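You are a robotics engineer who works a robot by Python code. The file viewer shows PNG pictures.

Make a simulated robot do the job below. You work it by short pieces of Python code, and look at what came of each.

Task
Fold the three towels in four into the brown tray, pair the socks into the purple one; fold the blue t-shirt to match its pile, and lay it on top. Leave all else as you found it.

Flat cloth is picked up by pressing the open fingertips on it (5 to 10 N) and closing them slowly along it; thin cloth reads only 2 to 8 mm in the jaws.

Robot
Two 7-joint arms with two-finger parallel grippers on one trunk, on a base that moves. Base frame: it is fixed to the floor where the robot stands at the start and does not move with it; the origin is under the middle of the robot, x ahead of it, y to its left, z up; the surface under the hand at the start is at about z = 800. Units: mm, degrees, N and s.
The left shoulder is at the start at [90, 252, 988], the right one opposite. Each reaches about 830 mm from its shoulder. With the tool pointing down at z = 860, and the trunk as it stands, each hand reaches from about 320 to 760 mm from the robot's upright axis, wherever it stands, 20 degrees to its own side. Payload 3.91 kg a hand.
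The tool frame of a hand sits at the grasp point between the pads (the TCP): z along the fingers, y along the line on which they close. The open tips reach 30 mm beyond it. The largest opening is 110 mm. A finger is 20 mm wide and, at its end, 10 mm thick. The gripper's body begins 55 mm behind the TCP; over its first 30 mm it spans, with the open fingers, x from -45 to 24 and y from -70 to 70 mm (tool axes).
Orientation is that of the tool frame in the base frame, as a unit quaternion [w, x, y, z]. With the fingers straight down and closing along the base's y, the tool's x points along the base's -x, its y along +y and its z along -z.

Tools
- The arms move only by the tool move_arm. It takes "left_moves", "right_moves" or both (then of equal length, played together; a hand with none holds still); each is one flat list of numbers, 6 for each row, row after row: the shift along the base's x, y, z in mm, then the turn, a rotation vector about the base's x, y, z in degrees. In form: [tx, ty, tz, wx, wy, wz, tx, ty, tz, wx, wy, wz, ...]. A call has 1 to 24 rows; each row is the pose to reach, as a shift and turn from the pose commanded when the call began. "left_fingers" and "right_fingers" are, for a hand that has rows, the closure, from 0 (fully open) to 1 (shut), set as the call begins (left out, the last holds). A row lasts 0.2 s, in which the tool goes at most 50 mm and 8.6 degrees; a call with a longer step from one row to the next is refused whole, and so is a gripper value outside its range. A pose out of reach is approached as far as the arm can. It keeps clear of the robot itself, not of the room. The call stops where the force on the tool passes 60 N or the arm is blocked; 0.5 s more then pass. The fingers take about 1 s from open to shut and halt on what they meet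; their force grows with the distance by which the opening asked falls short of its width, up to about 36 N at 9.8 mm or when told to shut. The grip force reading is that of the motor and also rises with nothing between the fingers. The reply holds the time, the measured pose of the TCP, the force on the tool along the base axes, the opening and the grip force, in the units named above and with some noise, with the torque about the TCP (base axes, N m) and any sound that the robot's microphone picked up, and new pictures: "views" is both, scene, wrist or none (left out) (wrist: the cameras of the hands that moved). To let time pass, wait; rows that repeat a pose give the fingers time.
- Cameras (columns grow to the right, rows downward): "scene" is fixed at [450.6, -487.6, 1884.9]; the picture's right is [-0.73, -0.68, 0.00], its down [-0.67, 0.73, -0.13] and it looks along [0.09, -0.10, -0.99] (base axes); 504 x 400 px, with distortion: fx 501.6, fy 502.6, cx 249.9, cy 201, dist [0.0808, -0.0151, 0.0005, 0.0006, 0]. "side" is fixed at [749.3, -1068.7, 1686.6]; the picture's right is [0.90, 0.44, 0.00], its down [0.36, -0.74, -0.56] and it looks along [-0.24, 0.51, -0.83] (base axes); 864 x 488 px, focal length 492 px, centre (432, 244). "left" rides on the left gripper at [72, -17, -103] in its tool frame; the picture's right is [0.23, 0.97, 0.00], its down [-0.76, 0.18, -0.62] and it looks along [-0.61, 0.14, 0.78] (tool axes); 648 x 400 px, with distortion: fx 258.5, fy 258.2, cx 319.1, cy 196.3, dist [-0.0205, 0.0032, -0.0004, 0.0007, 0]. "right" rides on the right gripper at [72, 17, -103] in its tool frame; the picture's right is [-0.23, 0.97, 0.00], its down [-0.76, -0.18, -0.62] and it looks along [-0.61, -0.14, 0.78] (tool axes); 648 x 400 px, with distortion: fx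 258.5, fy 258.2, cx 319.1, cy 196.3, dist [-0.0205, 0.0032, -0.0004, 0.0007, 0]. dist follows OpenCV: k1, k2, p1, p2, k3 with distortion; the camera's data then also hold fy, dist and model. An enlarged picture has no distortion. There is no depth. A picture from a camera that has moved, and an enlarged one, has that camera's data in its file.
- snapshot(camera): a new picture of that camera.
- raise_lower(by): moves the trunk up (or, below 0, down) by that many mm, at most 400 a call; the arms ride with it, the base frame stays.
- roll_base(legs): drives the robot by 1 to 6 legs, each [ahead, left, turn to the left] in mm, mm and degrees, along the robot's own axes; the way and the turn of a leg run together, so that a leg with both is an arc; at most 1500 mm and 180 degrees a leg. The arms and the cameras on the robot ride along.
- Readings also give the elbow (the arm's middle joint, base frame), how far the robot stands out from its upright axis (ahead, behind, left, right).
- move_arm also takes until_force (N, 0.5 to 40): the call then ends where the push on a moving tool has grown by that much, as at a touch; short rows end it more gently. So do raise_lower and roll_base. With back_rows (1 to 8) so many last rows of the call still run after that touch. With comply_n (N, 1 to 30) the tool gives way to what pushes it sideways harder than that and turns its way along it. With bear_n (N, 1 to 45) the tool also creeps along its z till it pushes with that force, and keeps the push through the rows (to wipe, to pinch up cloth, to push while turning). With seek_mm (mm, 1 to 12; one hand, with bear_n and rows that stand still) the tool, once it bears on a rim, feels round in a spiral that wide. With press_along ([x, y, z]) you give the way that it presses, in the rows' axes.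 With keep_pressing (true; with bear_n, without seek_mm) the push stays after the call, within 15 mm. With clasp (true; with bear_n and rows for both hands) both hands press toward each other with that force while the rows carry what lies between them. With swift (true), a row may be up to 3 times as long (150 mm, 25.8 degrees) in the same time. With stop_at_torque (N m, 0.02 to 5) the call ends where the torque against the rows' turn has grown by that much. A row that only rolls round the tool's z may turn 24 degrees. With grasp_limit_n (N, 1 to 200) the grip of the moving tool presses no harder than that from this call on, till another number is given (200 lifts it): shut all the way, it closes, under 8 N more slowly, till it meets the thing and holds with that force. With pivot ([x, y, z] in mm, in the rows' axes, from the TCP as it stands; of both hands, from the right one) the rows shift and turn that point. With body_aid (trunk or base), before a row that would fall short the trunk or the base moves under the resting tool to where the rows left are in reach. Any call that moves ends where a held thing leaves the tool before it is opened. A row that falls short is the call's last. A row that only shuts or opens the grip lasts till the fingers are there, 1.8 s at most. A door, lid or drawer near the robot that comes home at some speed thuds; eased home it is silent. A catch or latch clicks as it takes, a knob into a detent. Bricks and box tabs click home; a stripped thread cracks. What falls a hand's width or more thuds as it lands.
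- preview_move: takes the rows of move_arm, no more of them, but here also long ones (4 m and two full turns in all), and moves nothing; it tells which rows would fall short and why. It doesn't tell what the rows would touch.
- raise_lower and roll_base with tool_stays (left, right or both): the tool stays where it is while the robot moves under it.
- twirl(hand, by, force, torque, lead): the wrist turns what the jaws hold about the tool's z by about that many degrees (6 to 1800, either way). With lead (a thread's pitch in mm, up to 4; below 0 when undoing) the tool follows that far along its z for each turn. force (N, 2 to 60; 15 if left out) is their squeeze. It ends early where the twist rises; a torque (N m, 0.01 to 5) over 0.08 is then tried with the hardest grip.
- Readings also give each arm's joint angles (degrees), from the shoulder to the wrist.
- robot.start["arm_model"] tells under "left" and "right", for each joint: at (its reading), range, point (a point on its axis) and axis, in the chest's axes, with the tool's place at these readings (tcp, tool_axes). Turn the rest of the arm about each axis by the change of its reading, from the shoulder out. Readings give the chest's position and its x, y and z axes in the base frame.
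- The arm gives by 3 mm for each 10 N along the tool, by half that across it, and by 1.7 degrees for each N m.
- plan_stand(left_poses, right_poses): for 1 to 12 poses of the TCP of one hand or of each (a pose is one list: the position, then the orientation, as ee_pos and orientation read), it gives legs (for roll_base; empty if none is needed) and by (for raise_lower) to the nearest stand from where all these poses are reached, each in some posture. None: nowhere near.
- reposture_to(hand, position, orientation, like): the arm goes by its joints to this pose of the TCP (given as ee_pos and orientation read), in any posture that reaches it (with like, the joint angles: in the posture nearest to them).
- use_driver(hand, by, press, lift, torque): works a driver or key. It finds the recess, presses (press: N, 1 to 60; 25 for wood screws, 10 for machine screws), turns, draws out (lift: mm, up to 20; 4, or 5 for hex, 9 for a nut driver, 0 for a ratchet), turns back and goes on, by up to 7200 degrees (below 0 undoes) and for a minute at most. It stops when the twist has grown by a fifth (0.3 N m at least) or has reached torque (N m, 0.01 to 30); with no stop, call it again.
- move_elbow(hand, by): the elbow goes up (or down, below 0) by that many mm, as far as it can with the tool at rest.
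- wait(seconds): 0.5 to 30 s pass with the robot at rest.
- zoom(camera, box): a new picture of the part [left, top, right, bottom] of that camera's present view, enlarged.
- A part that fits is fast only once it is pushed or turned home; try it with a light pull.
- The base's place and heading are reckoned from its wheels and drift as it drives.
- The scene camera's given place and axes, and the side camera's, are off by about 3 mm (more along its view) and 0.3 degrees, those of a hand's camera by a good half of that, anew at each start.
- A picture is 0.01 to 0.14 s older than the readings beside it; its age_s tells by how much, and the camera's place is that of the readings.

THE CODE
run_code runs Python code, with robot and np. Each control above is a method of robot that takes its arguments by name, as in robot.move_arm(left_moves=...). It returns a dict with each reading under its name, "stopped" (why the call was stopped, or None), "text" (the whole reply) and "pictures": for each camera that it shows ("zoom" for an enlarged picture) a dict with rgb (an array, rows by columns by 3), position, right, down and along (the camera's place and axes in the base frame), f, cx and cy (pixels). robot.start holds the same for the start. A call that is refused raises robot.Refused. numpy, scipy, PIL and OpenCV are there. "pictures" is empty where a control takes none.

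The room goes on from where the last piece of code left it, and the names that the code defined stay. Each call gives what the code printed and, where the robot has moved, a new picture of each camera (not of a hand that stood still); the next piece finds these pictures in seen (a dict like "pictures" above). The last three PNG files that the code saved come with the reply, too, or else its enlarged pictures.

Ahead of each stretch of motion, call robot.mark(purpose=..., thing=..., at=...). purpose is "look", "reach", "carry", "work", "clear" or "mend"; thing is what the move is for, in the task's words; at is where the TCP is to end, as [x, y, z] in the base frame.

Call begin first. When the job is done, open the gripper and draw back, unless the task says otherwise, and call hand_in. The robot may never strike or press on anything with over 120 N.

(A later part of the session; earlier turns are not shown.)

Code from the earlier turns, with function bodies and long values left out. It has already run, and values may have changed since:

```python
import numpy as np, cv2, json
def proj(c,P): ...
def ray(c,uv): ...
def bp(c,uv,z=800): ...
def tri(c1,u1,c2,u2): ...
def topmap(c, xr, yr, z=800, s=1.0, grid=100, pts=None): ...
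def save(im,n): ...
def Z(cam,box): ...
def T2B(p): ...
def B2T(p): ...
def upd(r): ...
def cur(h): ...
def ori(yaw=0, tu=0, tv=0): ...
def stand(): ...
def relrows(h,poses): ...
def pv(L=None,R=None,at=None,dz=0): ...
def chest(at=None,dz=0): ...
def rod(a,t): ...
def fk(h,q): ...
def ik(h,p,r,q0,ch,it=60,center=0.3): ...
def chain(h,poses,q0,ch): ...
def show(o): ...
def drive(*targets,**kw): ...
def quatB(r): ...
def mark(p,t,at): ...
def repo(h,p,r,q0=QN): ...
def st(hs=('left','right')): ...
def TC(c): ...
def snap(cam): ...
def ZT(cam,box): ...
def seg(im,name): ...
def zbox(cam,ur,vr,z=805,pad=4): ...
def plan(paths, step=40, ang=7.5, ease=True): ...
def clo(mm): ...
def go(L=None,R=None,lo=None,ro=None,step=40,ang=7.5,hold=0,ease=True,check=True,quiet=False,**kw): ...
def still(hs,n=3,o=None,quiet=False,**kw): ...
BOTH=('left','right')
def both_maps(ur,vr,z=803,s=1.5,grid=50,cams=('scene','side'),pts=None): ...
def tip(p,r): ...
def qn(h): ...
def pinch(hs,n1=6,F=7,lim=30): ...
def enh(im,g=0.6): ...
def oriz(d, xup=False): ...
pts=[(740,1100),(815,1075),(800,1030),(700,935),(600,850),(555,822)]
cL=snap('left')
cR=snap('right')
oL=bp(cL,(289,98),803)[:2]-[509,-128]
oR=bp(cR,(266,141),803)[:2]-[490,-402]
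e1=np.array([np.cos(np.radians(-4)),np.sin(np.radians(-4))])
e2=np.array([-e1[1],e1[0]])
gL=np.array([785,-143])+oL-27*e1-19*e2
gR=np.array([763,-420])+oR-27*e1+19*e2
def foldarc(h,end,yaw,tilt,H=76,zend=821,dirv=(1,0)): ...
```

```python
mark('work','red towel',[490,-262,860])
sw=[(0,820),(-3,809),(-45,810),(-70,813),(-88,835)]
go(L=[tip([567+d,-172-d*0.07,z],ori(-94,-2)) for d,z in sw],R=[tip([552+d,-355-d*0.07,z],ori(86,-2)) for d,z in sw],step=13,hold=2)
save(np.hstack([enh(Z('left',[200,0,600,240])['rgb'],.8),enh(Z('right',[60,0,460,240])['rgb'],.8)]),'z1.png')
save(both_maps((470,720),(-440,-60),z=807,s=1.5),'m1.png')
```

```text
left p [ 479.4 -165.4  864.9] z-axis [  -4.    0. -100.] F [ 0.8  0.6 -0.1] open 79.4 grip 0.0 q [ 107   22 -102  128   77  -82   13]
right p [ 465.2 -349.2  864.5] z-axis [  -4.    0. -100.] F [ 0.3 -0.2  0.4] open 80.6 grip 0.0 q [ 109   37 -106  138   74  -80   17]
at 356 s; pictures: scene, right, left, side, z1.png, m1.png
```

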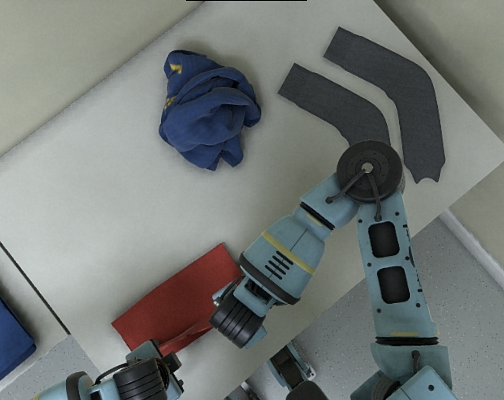

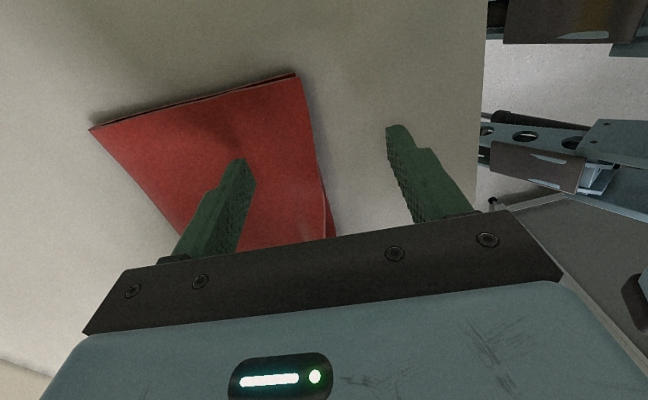

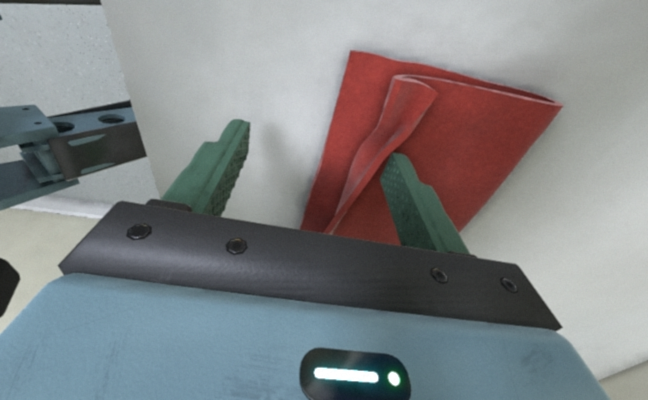

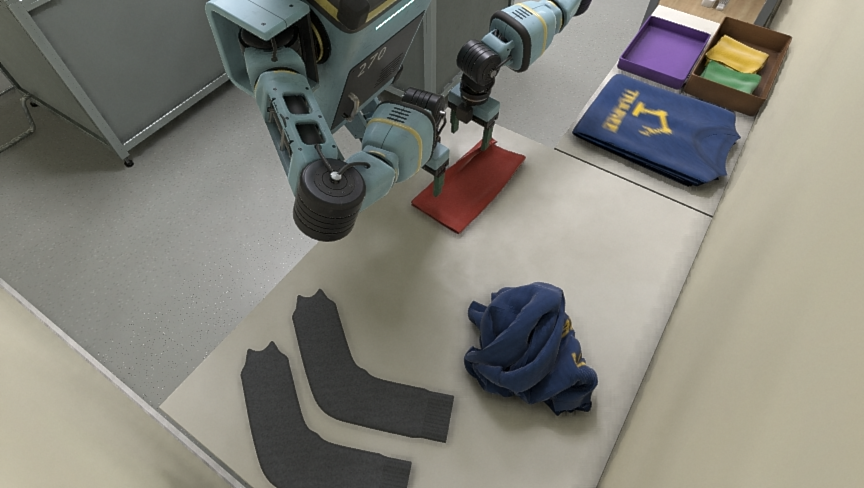

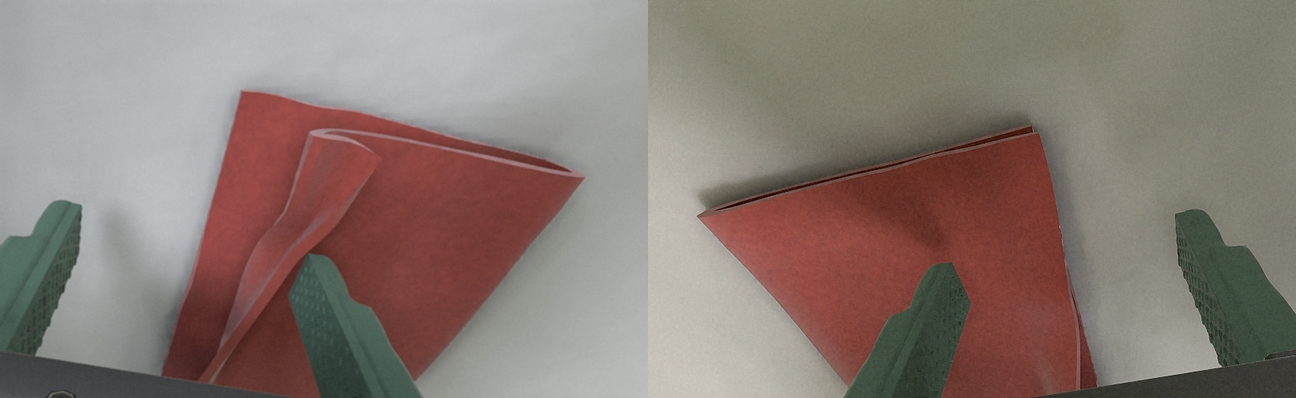

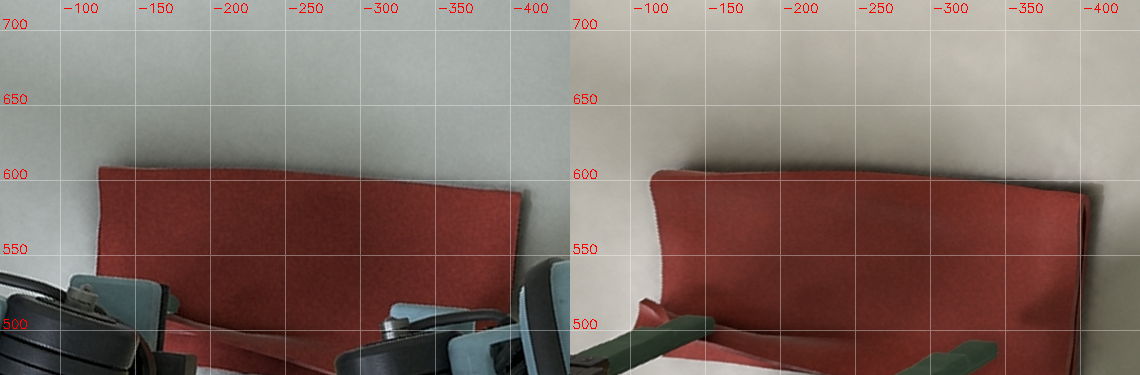

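```python
c=snap('left'); print(bp(c,(436,93),815),bp(c,(395,76),812),bp(c,(350,51),803))
mark('mend','red towel',[430,-150,865])
go(L=[tip([497,-152,838],ori(-92,-2)),tip([500,-150,815],ori(-92,-2)),tip([490,-150,813],ori(-92,-2)),tip([448,-150,814],ori(-92,-2)),tip([432,-150,838],ori(-92,-2))],step=13,hold=2)
save(enh(Z('left',[260,0,648,240])['rgb'],.8),'z1.png')
save(both_maps((420,670),(-440,-60),z=807,s=1.5),'m1.png')
```

```text
[ 538.6 -126.   815. ] [ 513.5 -121.8  812. ] [ 486.5 -114.9  803. ]
left p [ 433.5 -150.5  868.1] z-axis [  -3.    1. -100.] F [ 0.6  0.6 -0.1] open 79.4 grip 0.0 q [ 106   23 -104  137   74  -84   24]
at 358 s; pictures: scene, left, side, z1.png, m1.png
```

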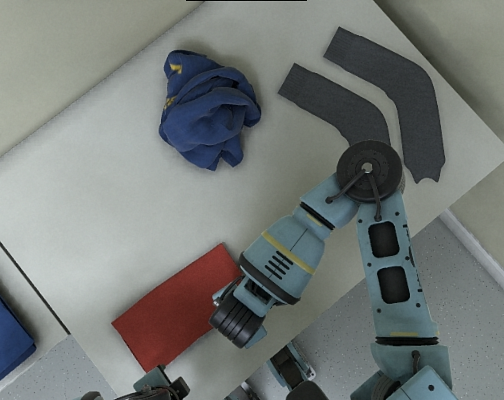

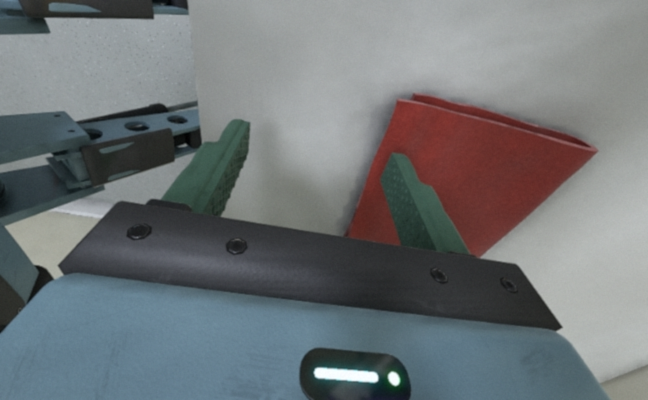

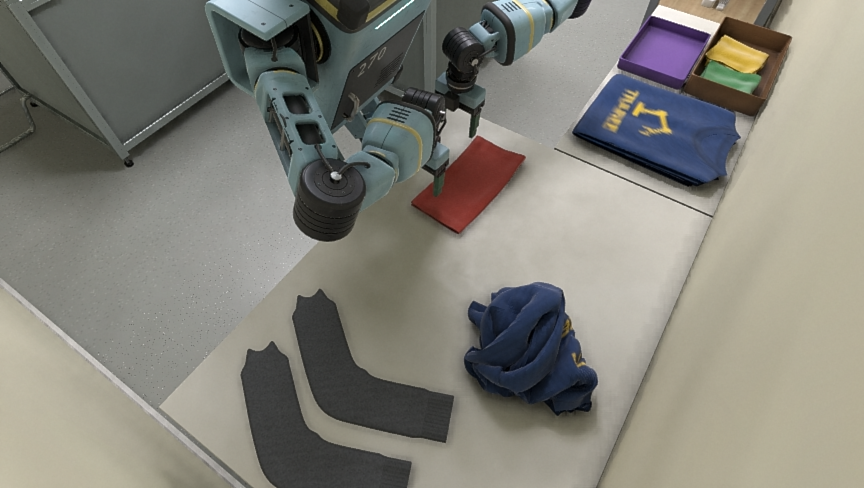

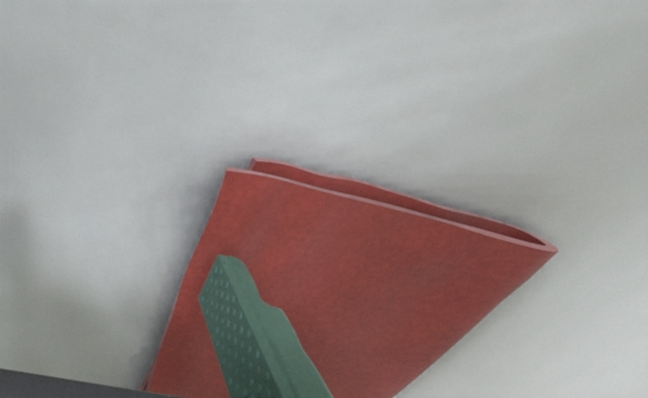

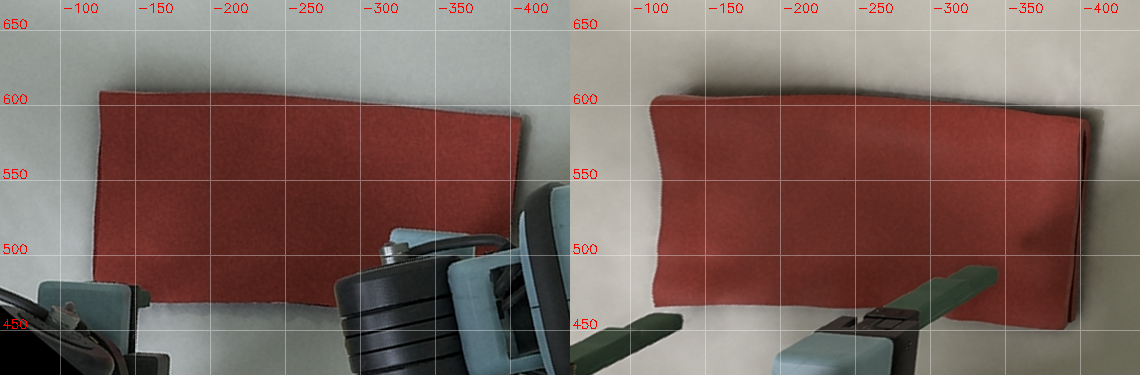

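```python
mark('reach','red towel',[532,-366,835])
go(L=[([520,-60,930],ori(-50)),([600,30,985],ori(-20))],R=[([505,-362,880],ori(40)),([532,-366,862],ori(-3))],ro=46,step=32)
c=snap('right'); save(topmap(c,(440,640),(-440,-280),z=806,s=2.5,grid=25),'m1.png')
```

```text
left p [600.1  29.6 985.6] z-axis [   1.   -0. -100.] F [0.6 0.4 0.6] open 79.4 grip 0.0 q [120  57 -92 122  94 -91  45]
right p [ 532.  -365.6  862.4] z-axis [  -0.    0. -100.] F [0.4 0.1 0.4] open 45.2 grip 0.1 q [105  41 -98 129  74 -83  91]
at 361 s; pictures: scene, right, left, side, m1.png
```

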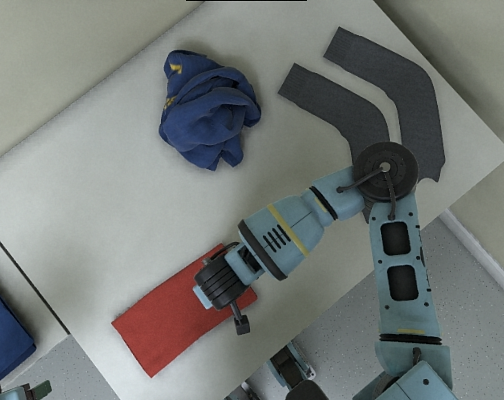

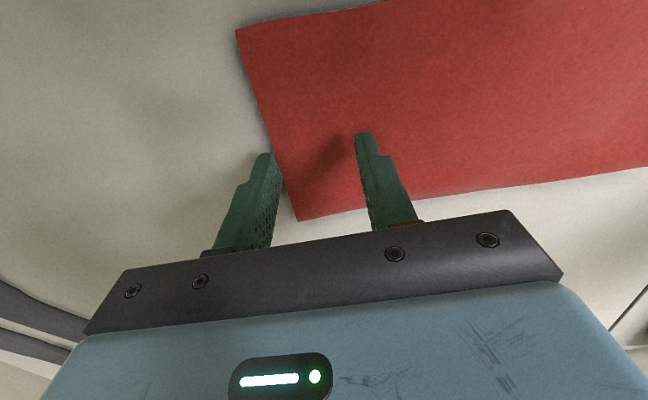

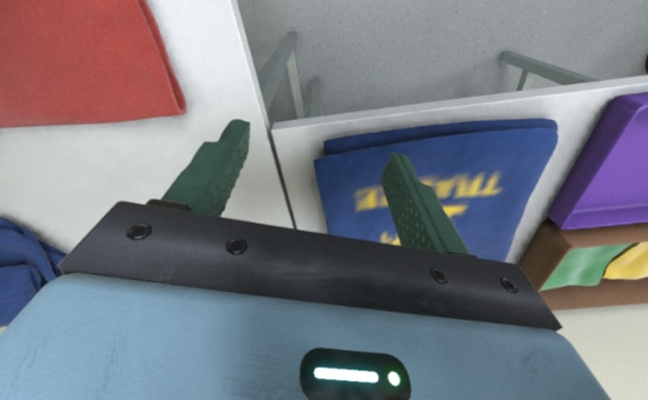

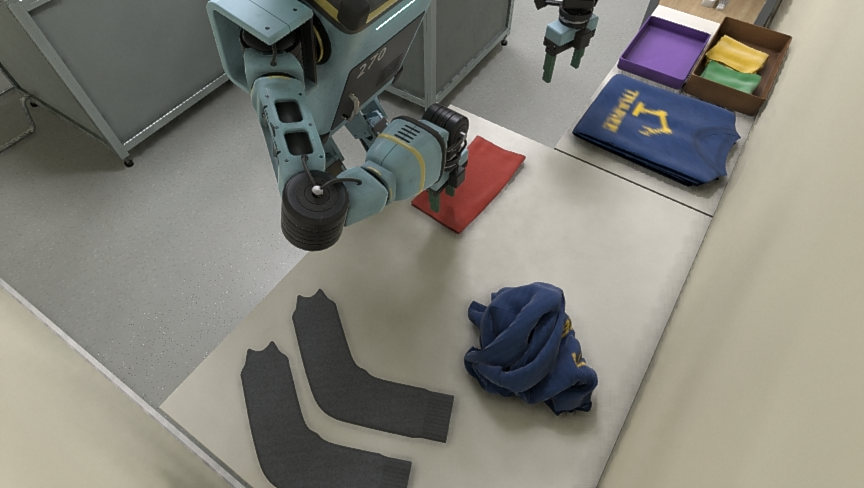

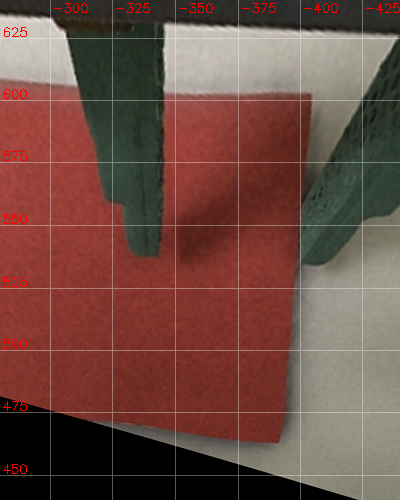

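```python
go(R=[([534,-364,839],ori(-5))],ro=49,step=16)
pinch(('right',),n1=5)
mark('carry','red towel',[600,-260,1150])
go(R=[([537,-345,900],ori(-4)),([550,-270,1020],ori(-2)),([620,-230,1150],ori(0))],step=24,hold=3)
save(enh(zbox('side',(540,700),(-300,-160),z=980,pad=70)['rgb'],.7),'z2.png')
save(enh(Z('right',[140,0,500,240])['rgb'],.7),'z1.png')
```

```text
right p [ 534.2 -363.9  839.1] z-axis [   0.   -1. -100.] F [ 0.1 -0.2  0.7] open 49.4 grip 0.1 q [ 103   40 -101  126   71  -81   93]
right p [ 534.2 -363.6  834.3] z-axis [   1.    0. -100.] F [ 0.4 -0.4  5.7] open 48.6 grip 0.1 q [ 102   40 -101  126   70  -81   93]
dt 2.2
right p [ 534.3 -363.7  834.3] z-axis [   0.   -0. -100.] F [-0.2 -0.8  6.4] open 10.3 grip 25.4 q [ 102   40 -101  126   70  -81   93]
right p [ 619.1 -230.3 1147.2] z-axis [  -0.    0. -100.] F [ 0.1 -0.3  0.1] open 9.5 grip 23.6 q [ 134   14  -81   91  109 -102   81]
at 370 s; pictures: scene, right, side, z2.png, z1.png
```

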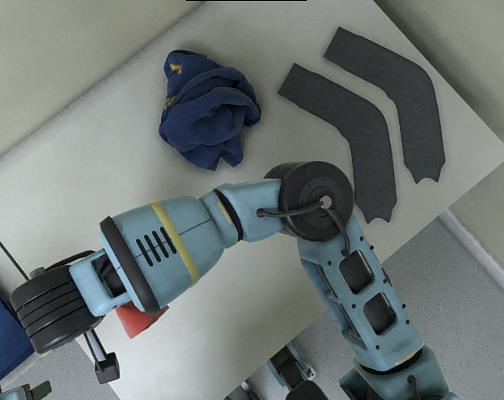

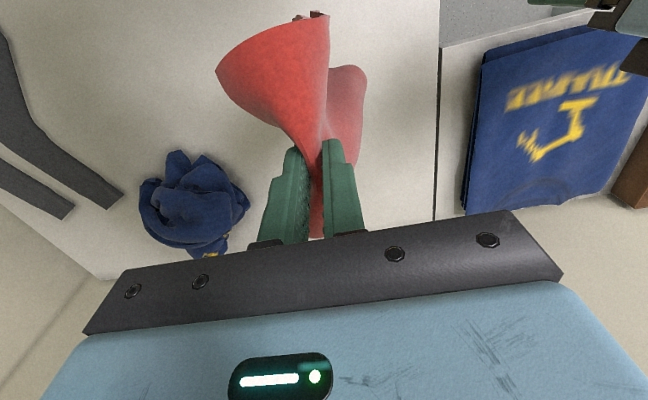

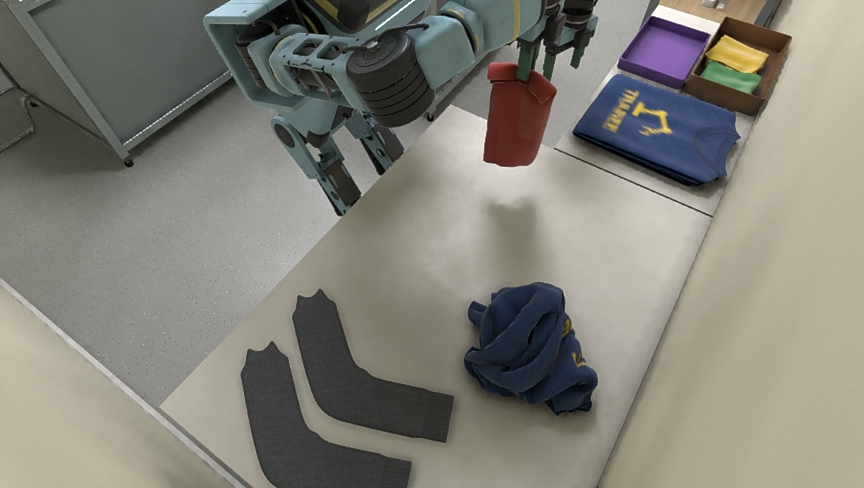

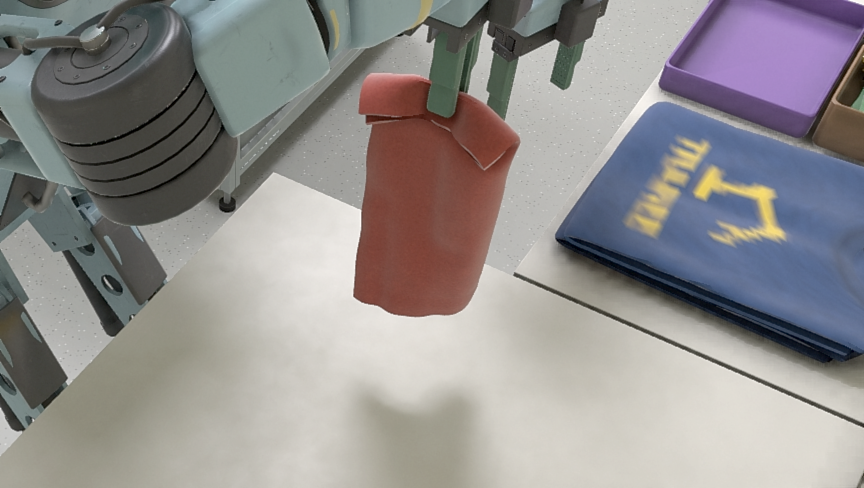

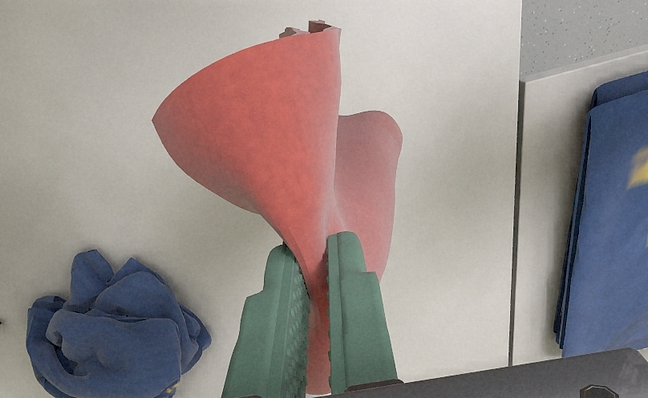

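```python
drive((200,300,0),(395,690,0))
go(R=[([915,640,1140],ori(0))],step=25,hold=2)
c=snap('right'); save(np.hstack([topmap(c,(820,1060),(320,720),z=z,s=1.6,grid=50) for z in(860,825)]),'m1.png')
save(enh(Z('side',[680,0,810,110])['rgb'],.7),'z2.png')
```

```text
drive [[ 20. 517.   1.]
 [195. 390.   0.]] None -> stand [389.9 670.5  -0.5]
right p [ 915.3  639.7 1139.9] z-axis [   0.    0. -100.] F [-0.1 -0.1  0.1] open 9.5 grip 23.6 q [ 134   12  -86   74  106 -102   65]
at 384 s; pictures: scene, right, left, side, m1.png, z2.png
```

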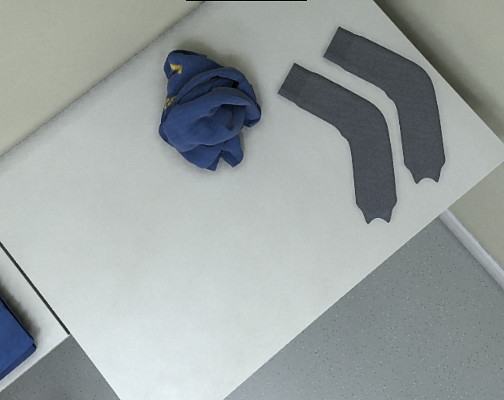

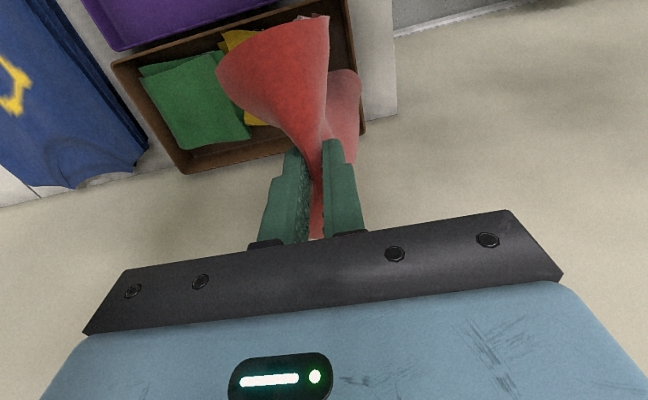

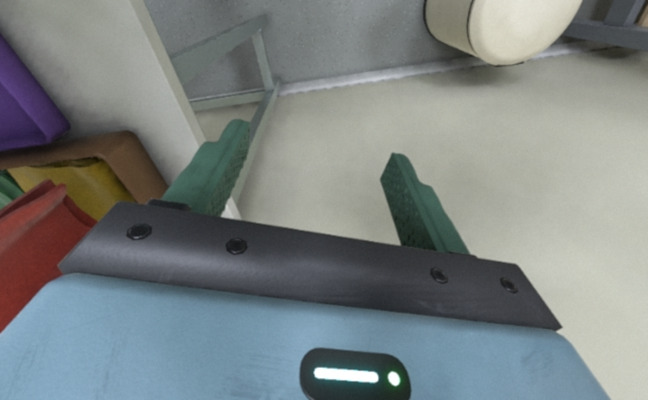

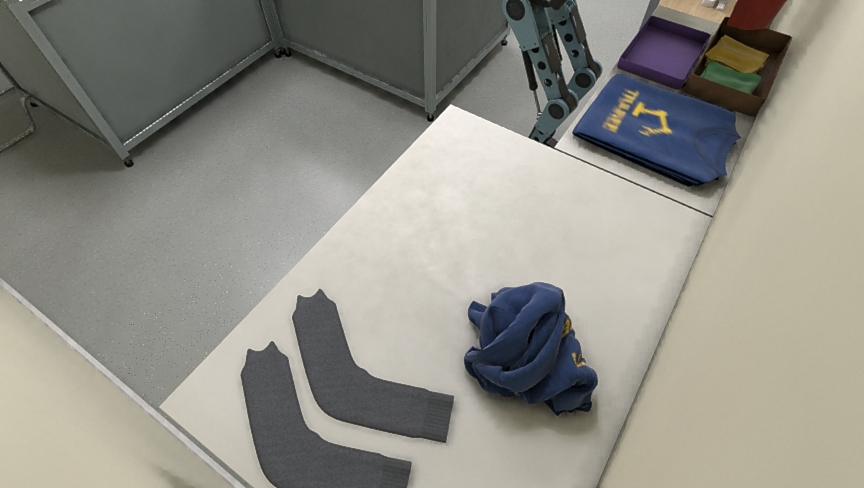

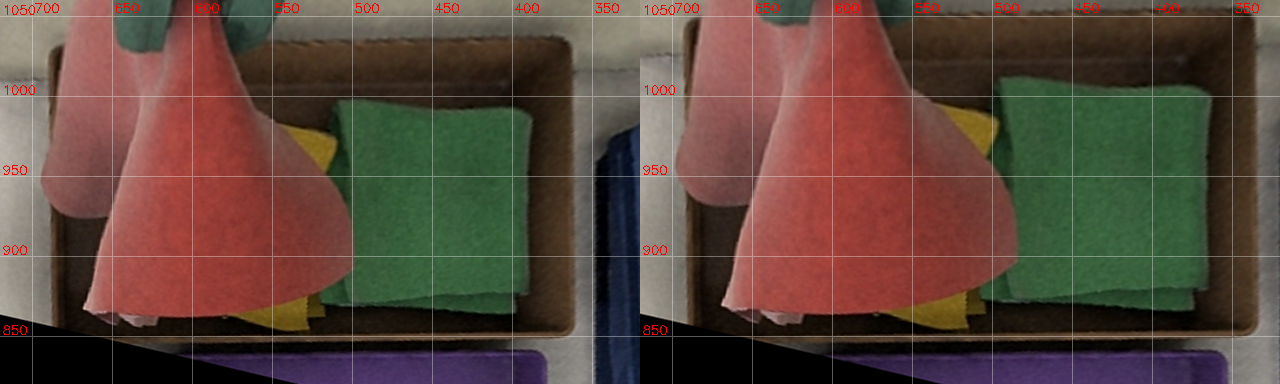

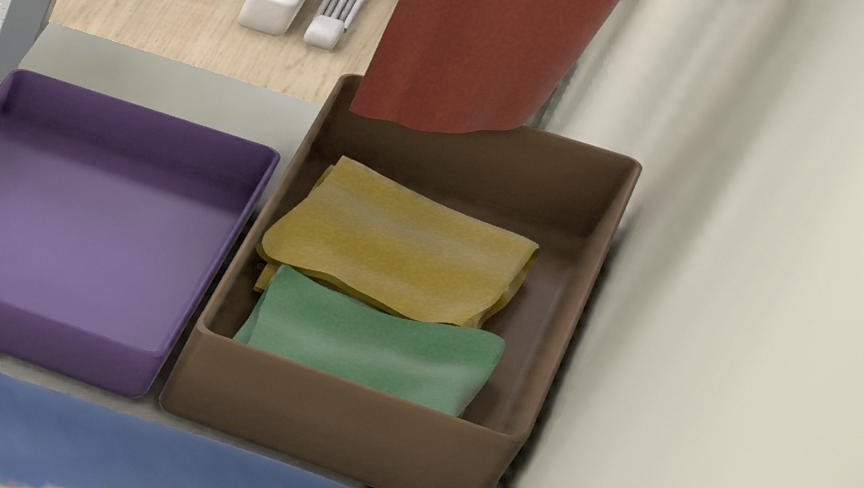

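```python
mark('work','red towel',[935,490,935])
go(R=[tip([935,v,z],ori(0)) for v,z in [(638,1075),(626,1042),(570,988),(515,935),(488,907)]],step=18,hold=1)
save(enh(Z('side',[680,0,810,110])['rgb'],.7),'z2.png')
save(np.hstack([enh(Z('right',[200,0,600,240])['rgb'],.7),enh(Z('left',[0,100,200,260])['rgb'],.7)]),'z1.png')
c=snap('right'); save(topmap(c,(820,1060),(440,720),z=834,s=2,grid=50),'m1.png')
```

```text
right p [934.8 488.5 937.2] z-axis [  -0.   -0. -100.] F [0.2 0.  0.3] open 9.5 grip 23.6 q [116  35 -96  91  91 -85  56]
at 388 s; pictures: scene, right, side, z2.png, z1.png, m1.png
```

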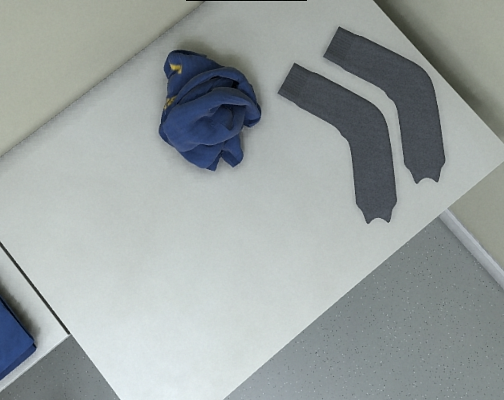

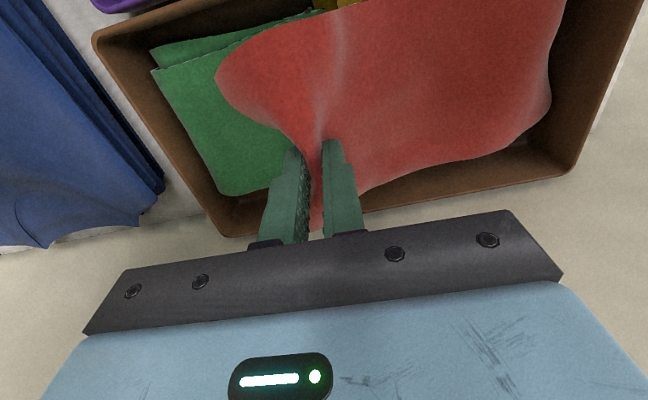

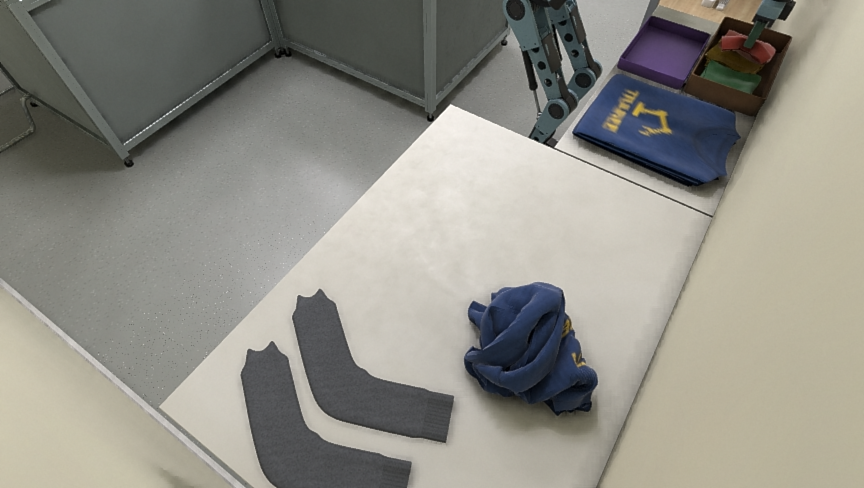

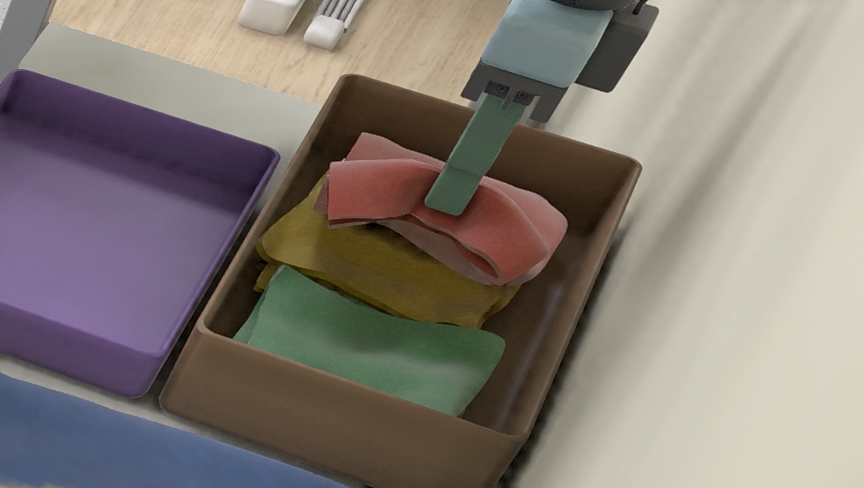

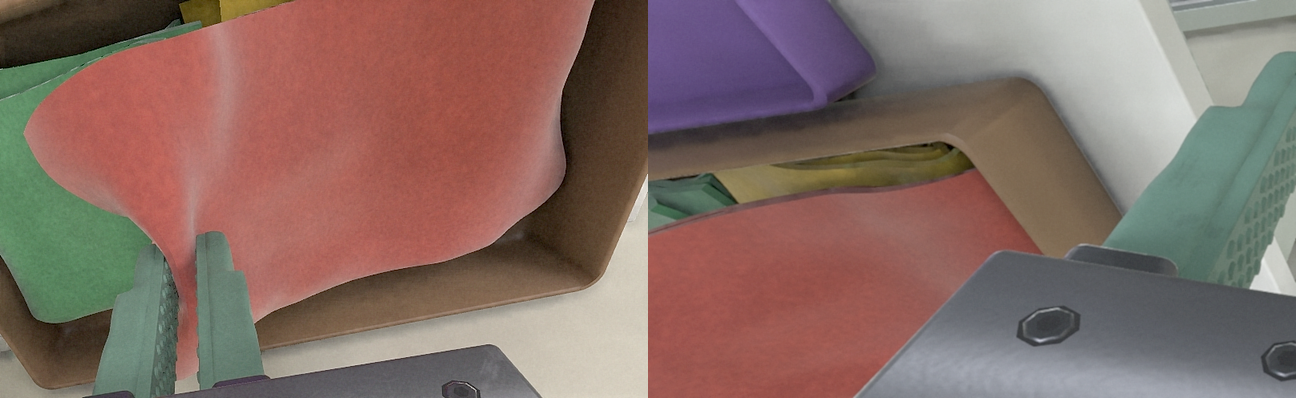

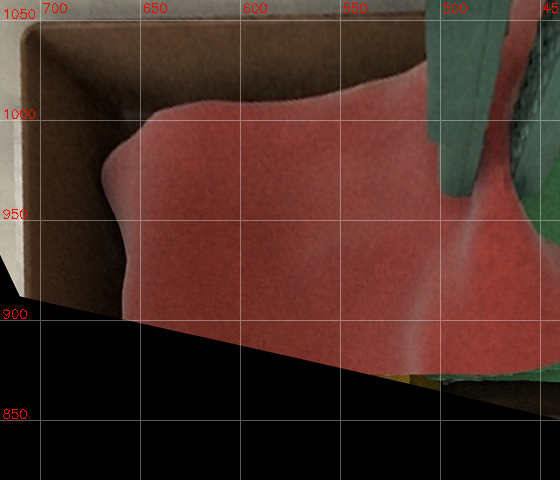

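```python
go(R=[tip([933,455,912],ori(0))],step=10,hold=1)
save(enh(Z('side',[700,10,795,90])['rgb'],.7),'z2.png')
save(enh(Z('right',[280,0,620,220])['rgb'],.7),'z1.png')
c=snap('right'); save(topmap(c,(820,1060),(440,720),z=834,s=2,grid=50),'m1.png')
```

```text
right p [933.3 454.9 941.8] z-axis [  -0.   -0. -100.] F [0.1 0.  0. ] open 9.5 grip 23.8 q [118  39 -97  92  92 -85  52]
at 389 s; pictures: scene, right, side, z2.png, z1.png, m1.png
```

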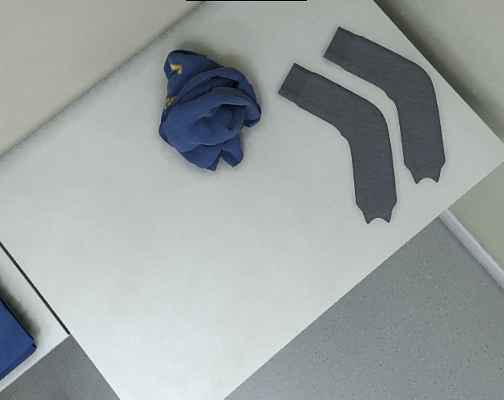

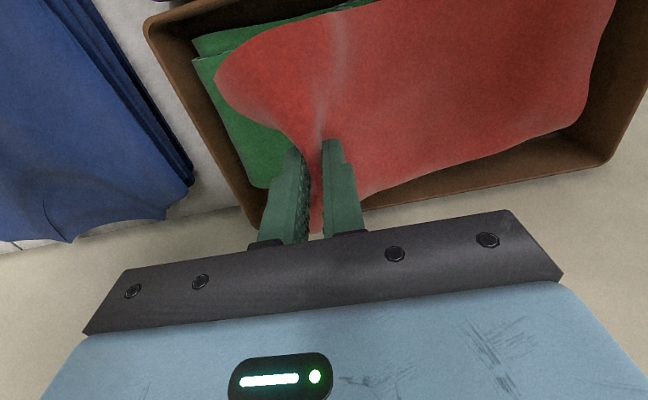

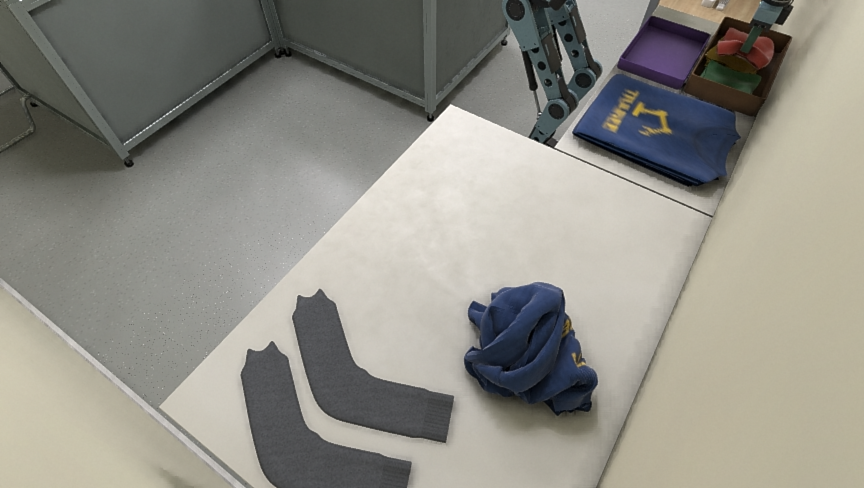

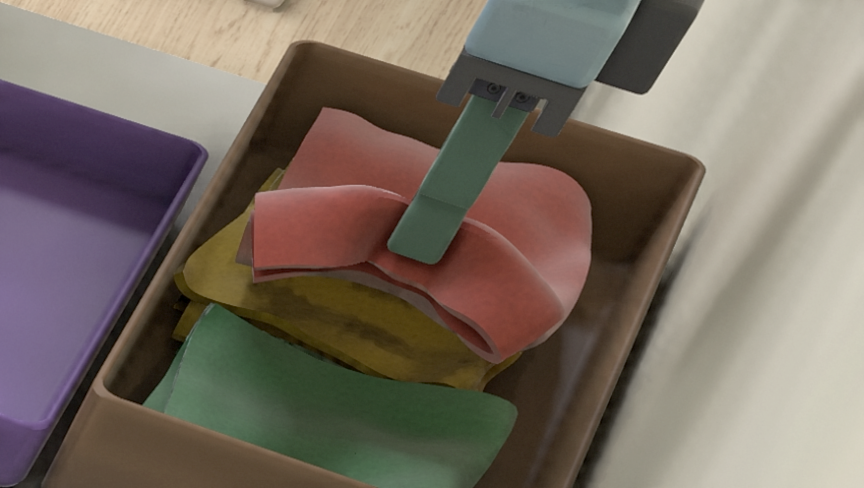

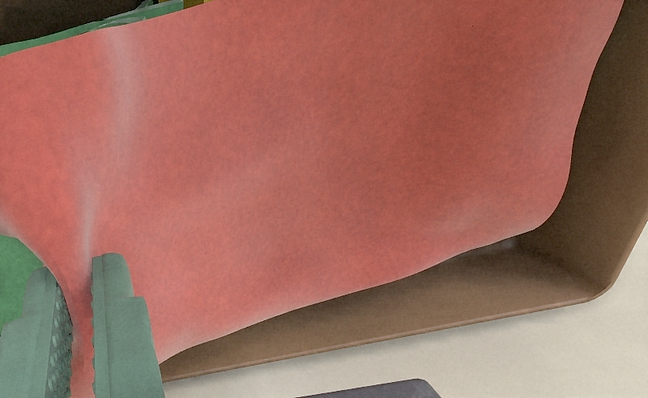

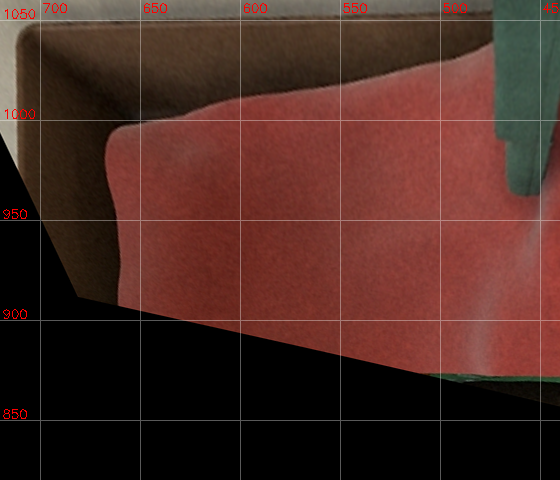

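```python
go(R=[tip([934,v,z],ori(0,0,-t)) for v,z,t in [(478,900,5),(505,905,14),(550,900,26),(588,878,34),(606,860,38)]],step=16)
save(enh(Z('side',[700,10,795,90])['rgb'],.7),'z2.png')
save(enh(Z('right',[140,0,520,240])['rgb'],.7),'z1.png')
```

```text
right p [933.4 624.9 883.9] z-axis [  1. -61. -79.] F [-0.5 -0.3  0.3] open 8.4 grip 27.3 q [ 113   -8 -111   57   82 -105   63]
at 393 s; pictures: scene, right, side, z2.png, z1.png
```

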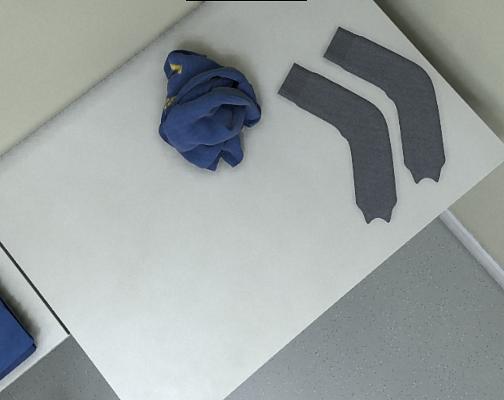

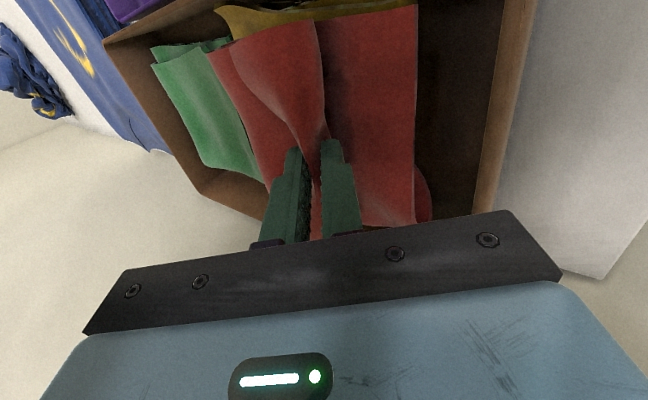

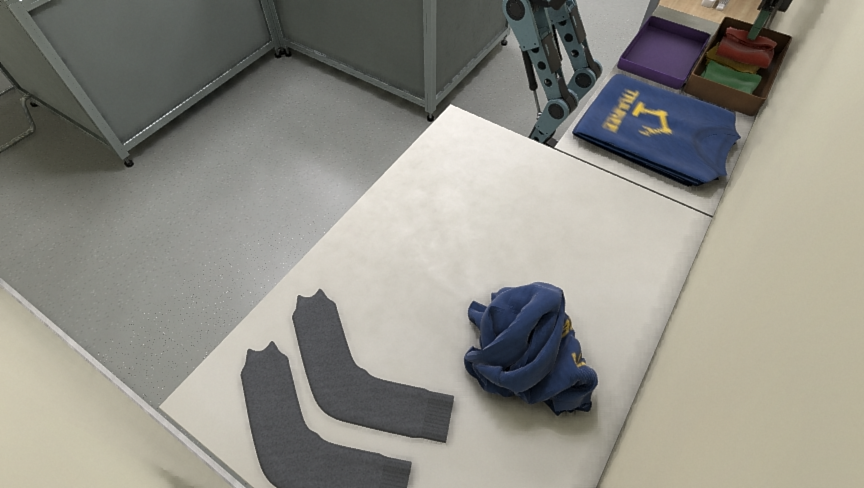

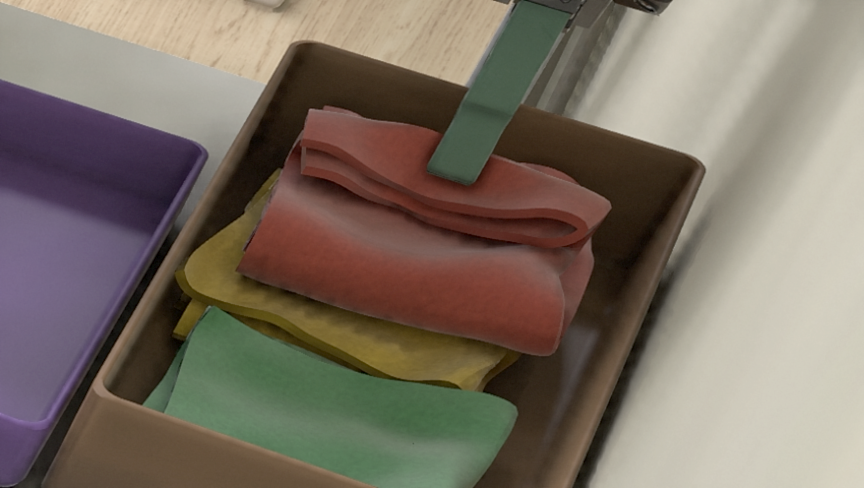

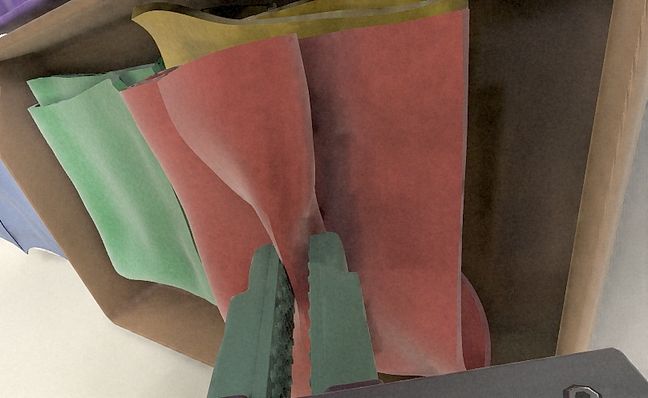

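```python
mark('clear','red towel',[900,640,985])
go(R=[tip([934,610,865],ori(0,0,-32)),tip([934,634,866],ori(0,0,-20)),tip([934,660,884],ori(0,0,-10))],ro=50,step=10,ang=4,hold=2)
go(R=[([915,650,950],ori(0)),([870,560,990],ori(0))],step=28)
save(enh(Z('side',[700,10,795,90])['rgb'],.7),'z2.png')
save(np.hstack([enh(Z('right',[250,20,520,220])['rgb'],.7),enh(Z('left',[0,100,200,260])['rgb'],.7)]),'z1.png')
c=snap('right'); save(topmap(c,(820,1060),(340,720),z=845,s=2,grid=50),'m1.png')
```

```text
right p [935.  665.  913.2] z-axis [ -0. -17. -99.] F [ 0.1 -0.1  0.5] open 50.5 grip 0.1 q [114   3 -98  68  88 -91  66]
right p [868.9 559.4 990.3] z-axis [   0.   -0. -100.] F [0.1 0.  0.6] open 50.5 grip 0.0 q [120  30 -91 103  94 -90  73]
at 397 s; pictures: scene, right, side, z2.png, z1.png, m1.png
```

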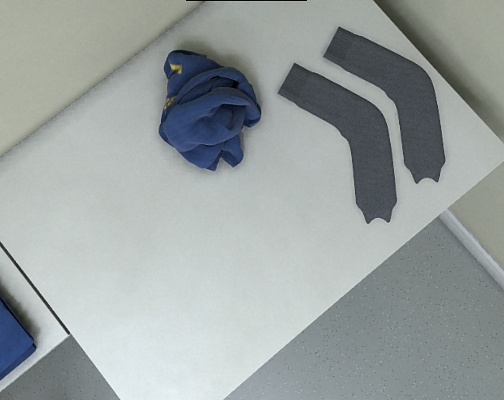

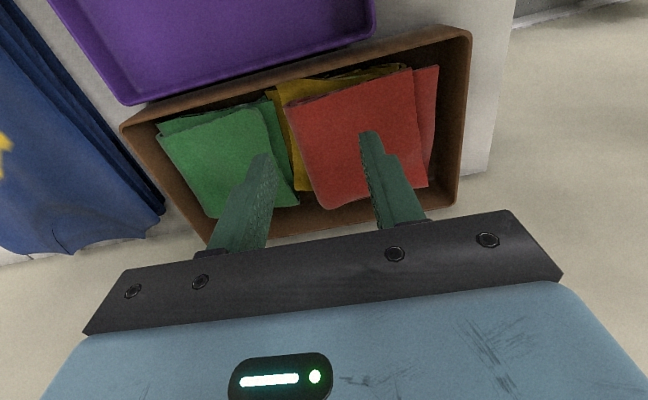

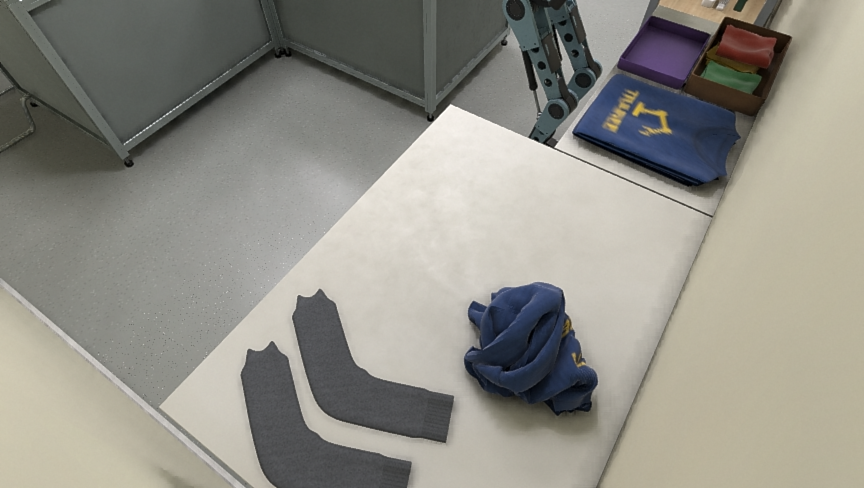

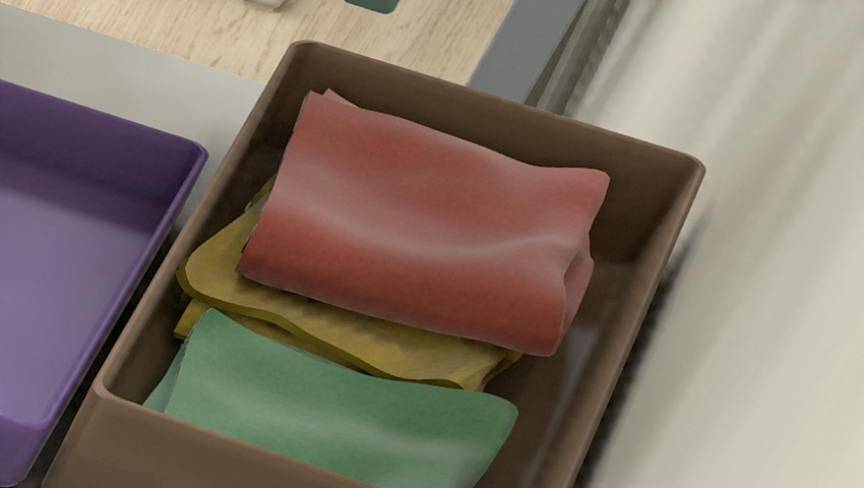

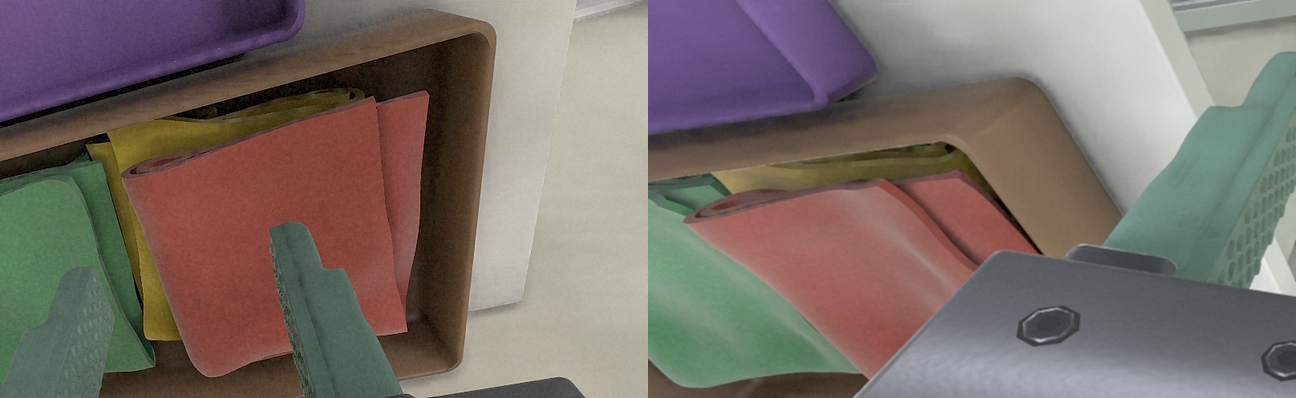

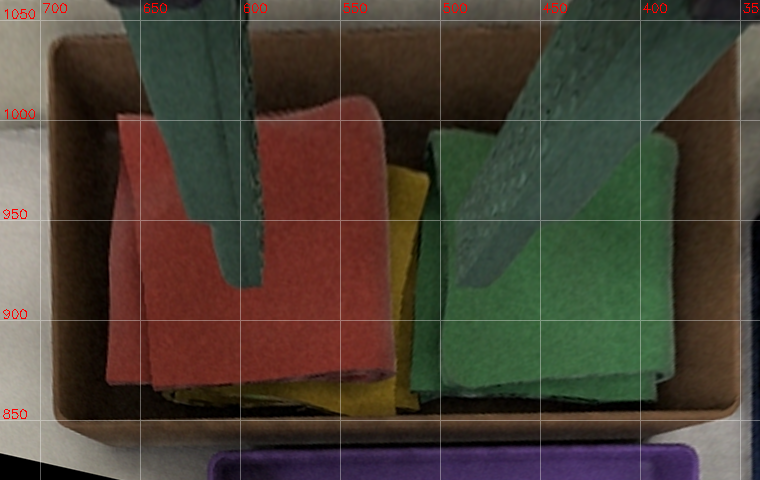

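```python
import time
print(stand()); st('LR') if False else None
```

```text
[390.  670.6  -0.5]
at 397 s; pictures: none, as the robot has not moved
```

```python
m=both_maps((340,1050),(-1030,-400),z=805,s=1.3,grid=50)
save(m,'socks_map.png')
c=snap('side'); save(c['rgb'],'side.png')
c2=snap('scene'); save(c2['rgb'],'scene.png')
```

```text
at 397 s; pictures: socks_map.png, side.png, scene.png
```

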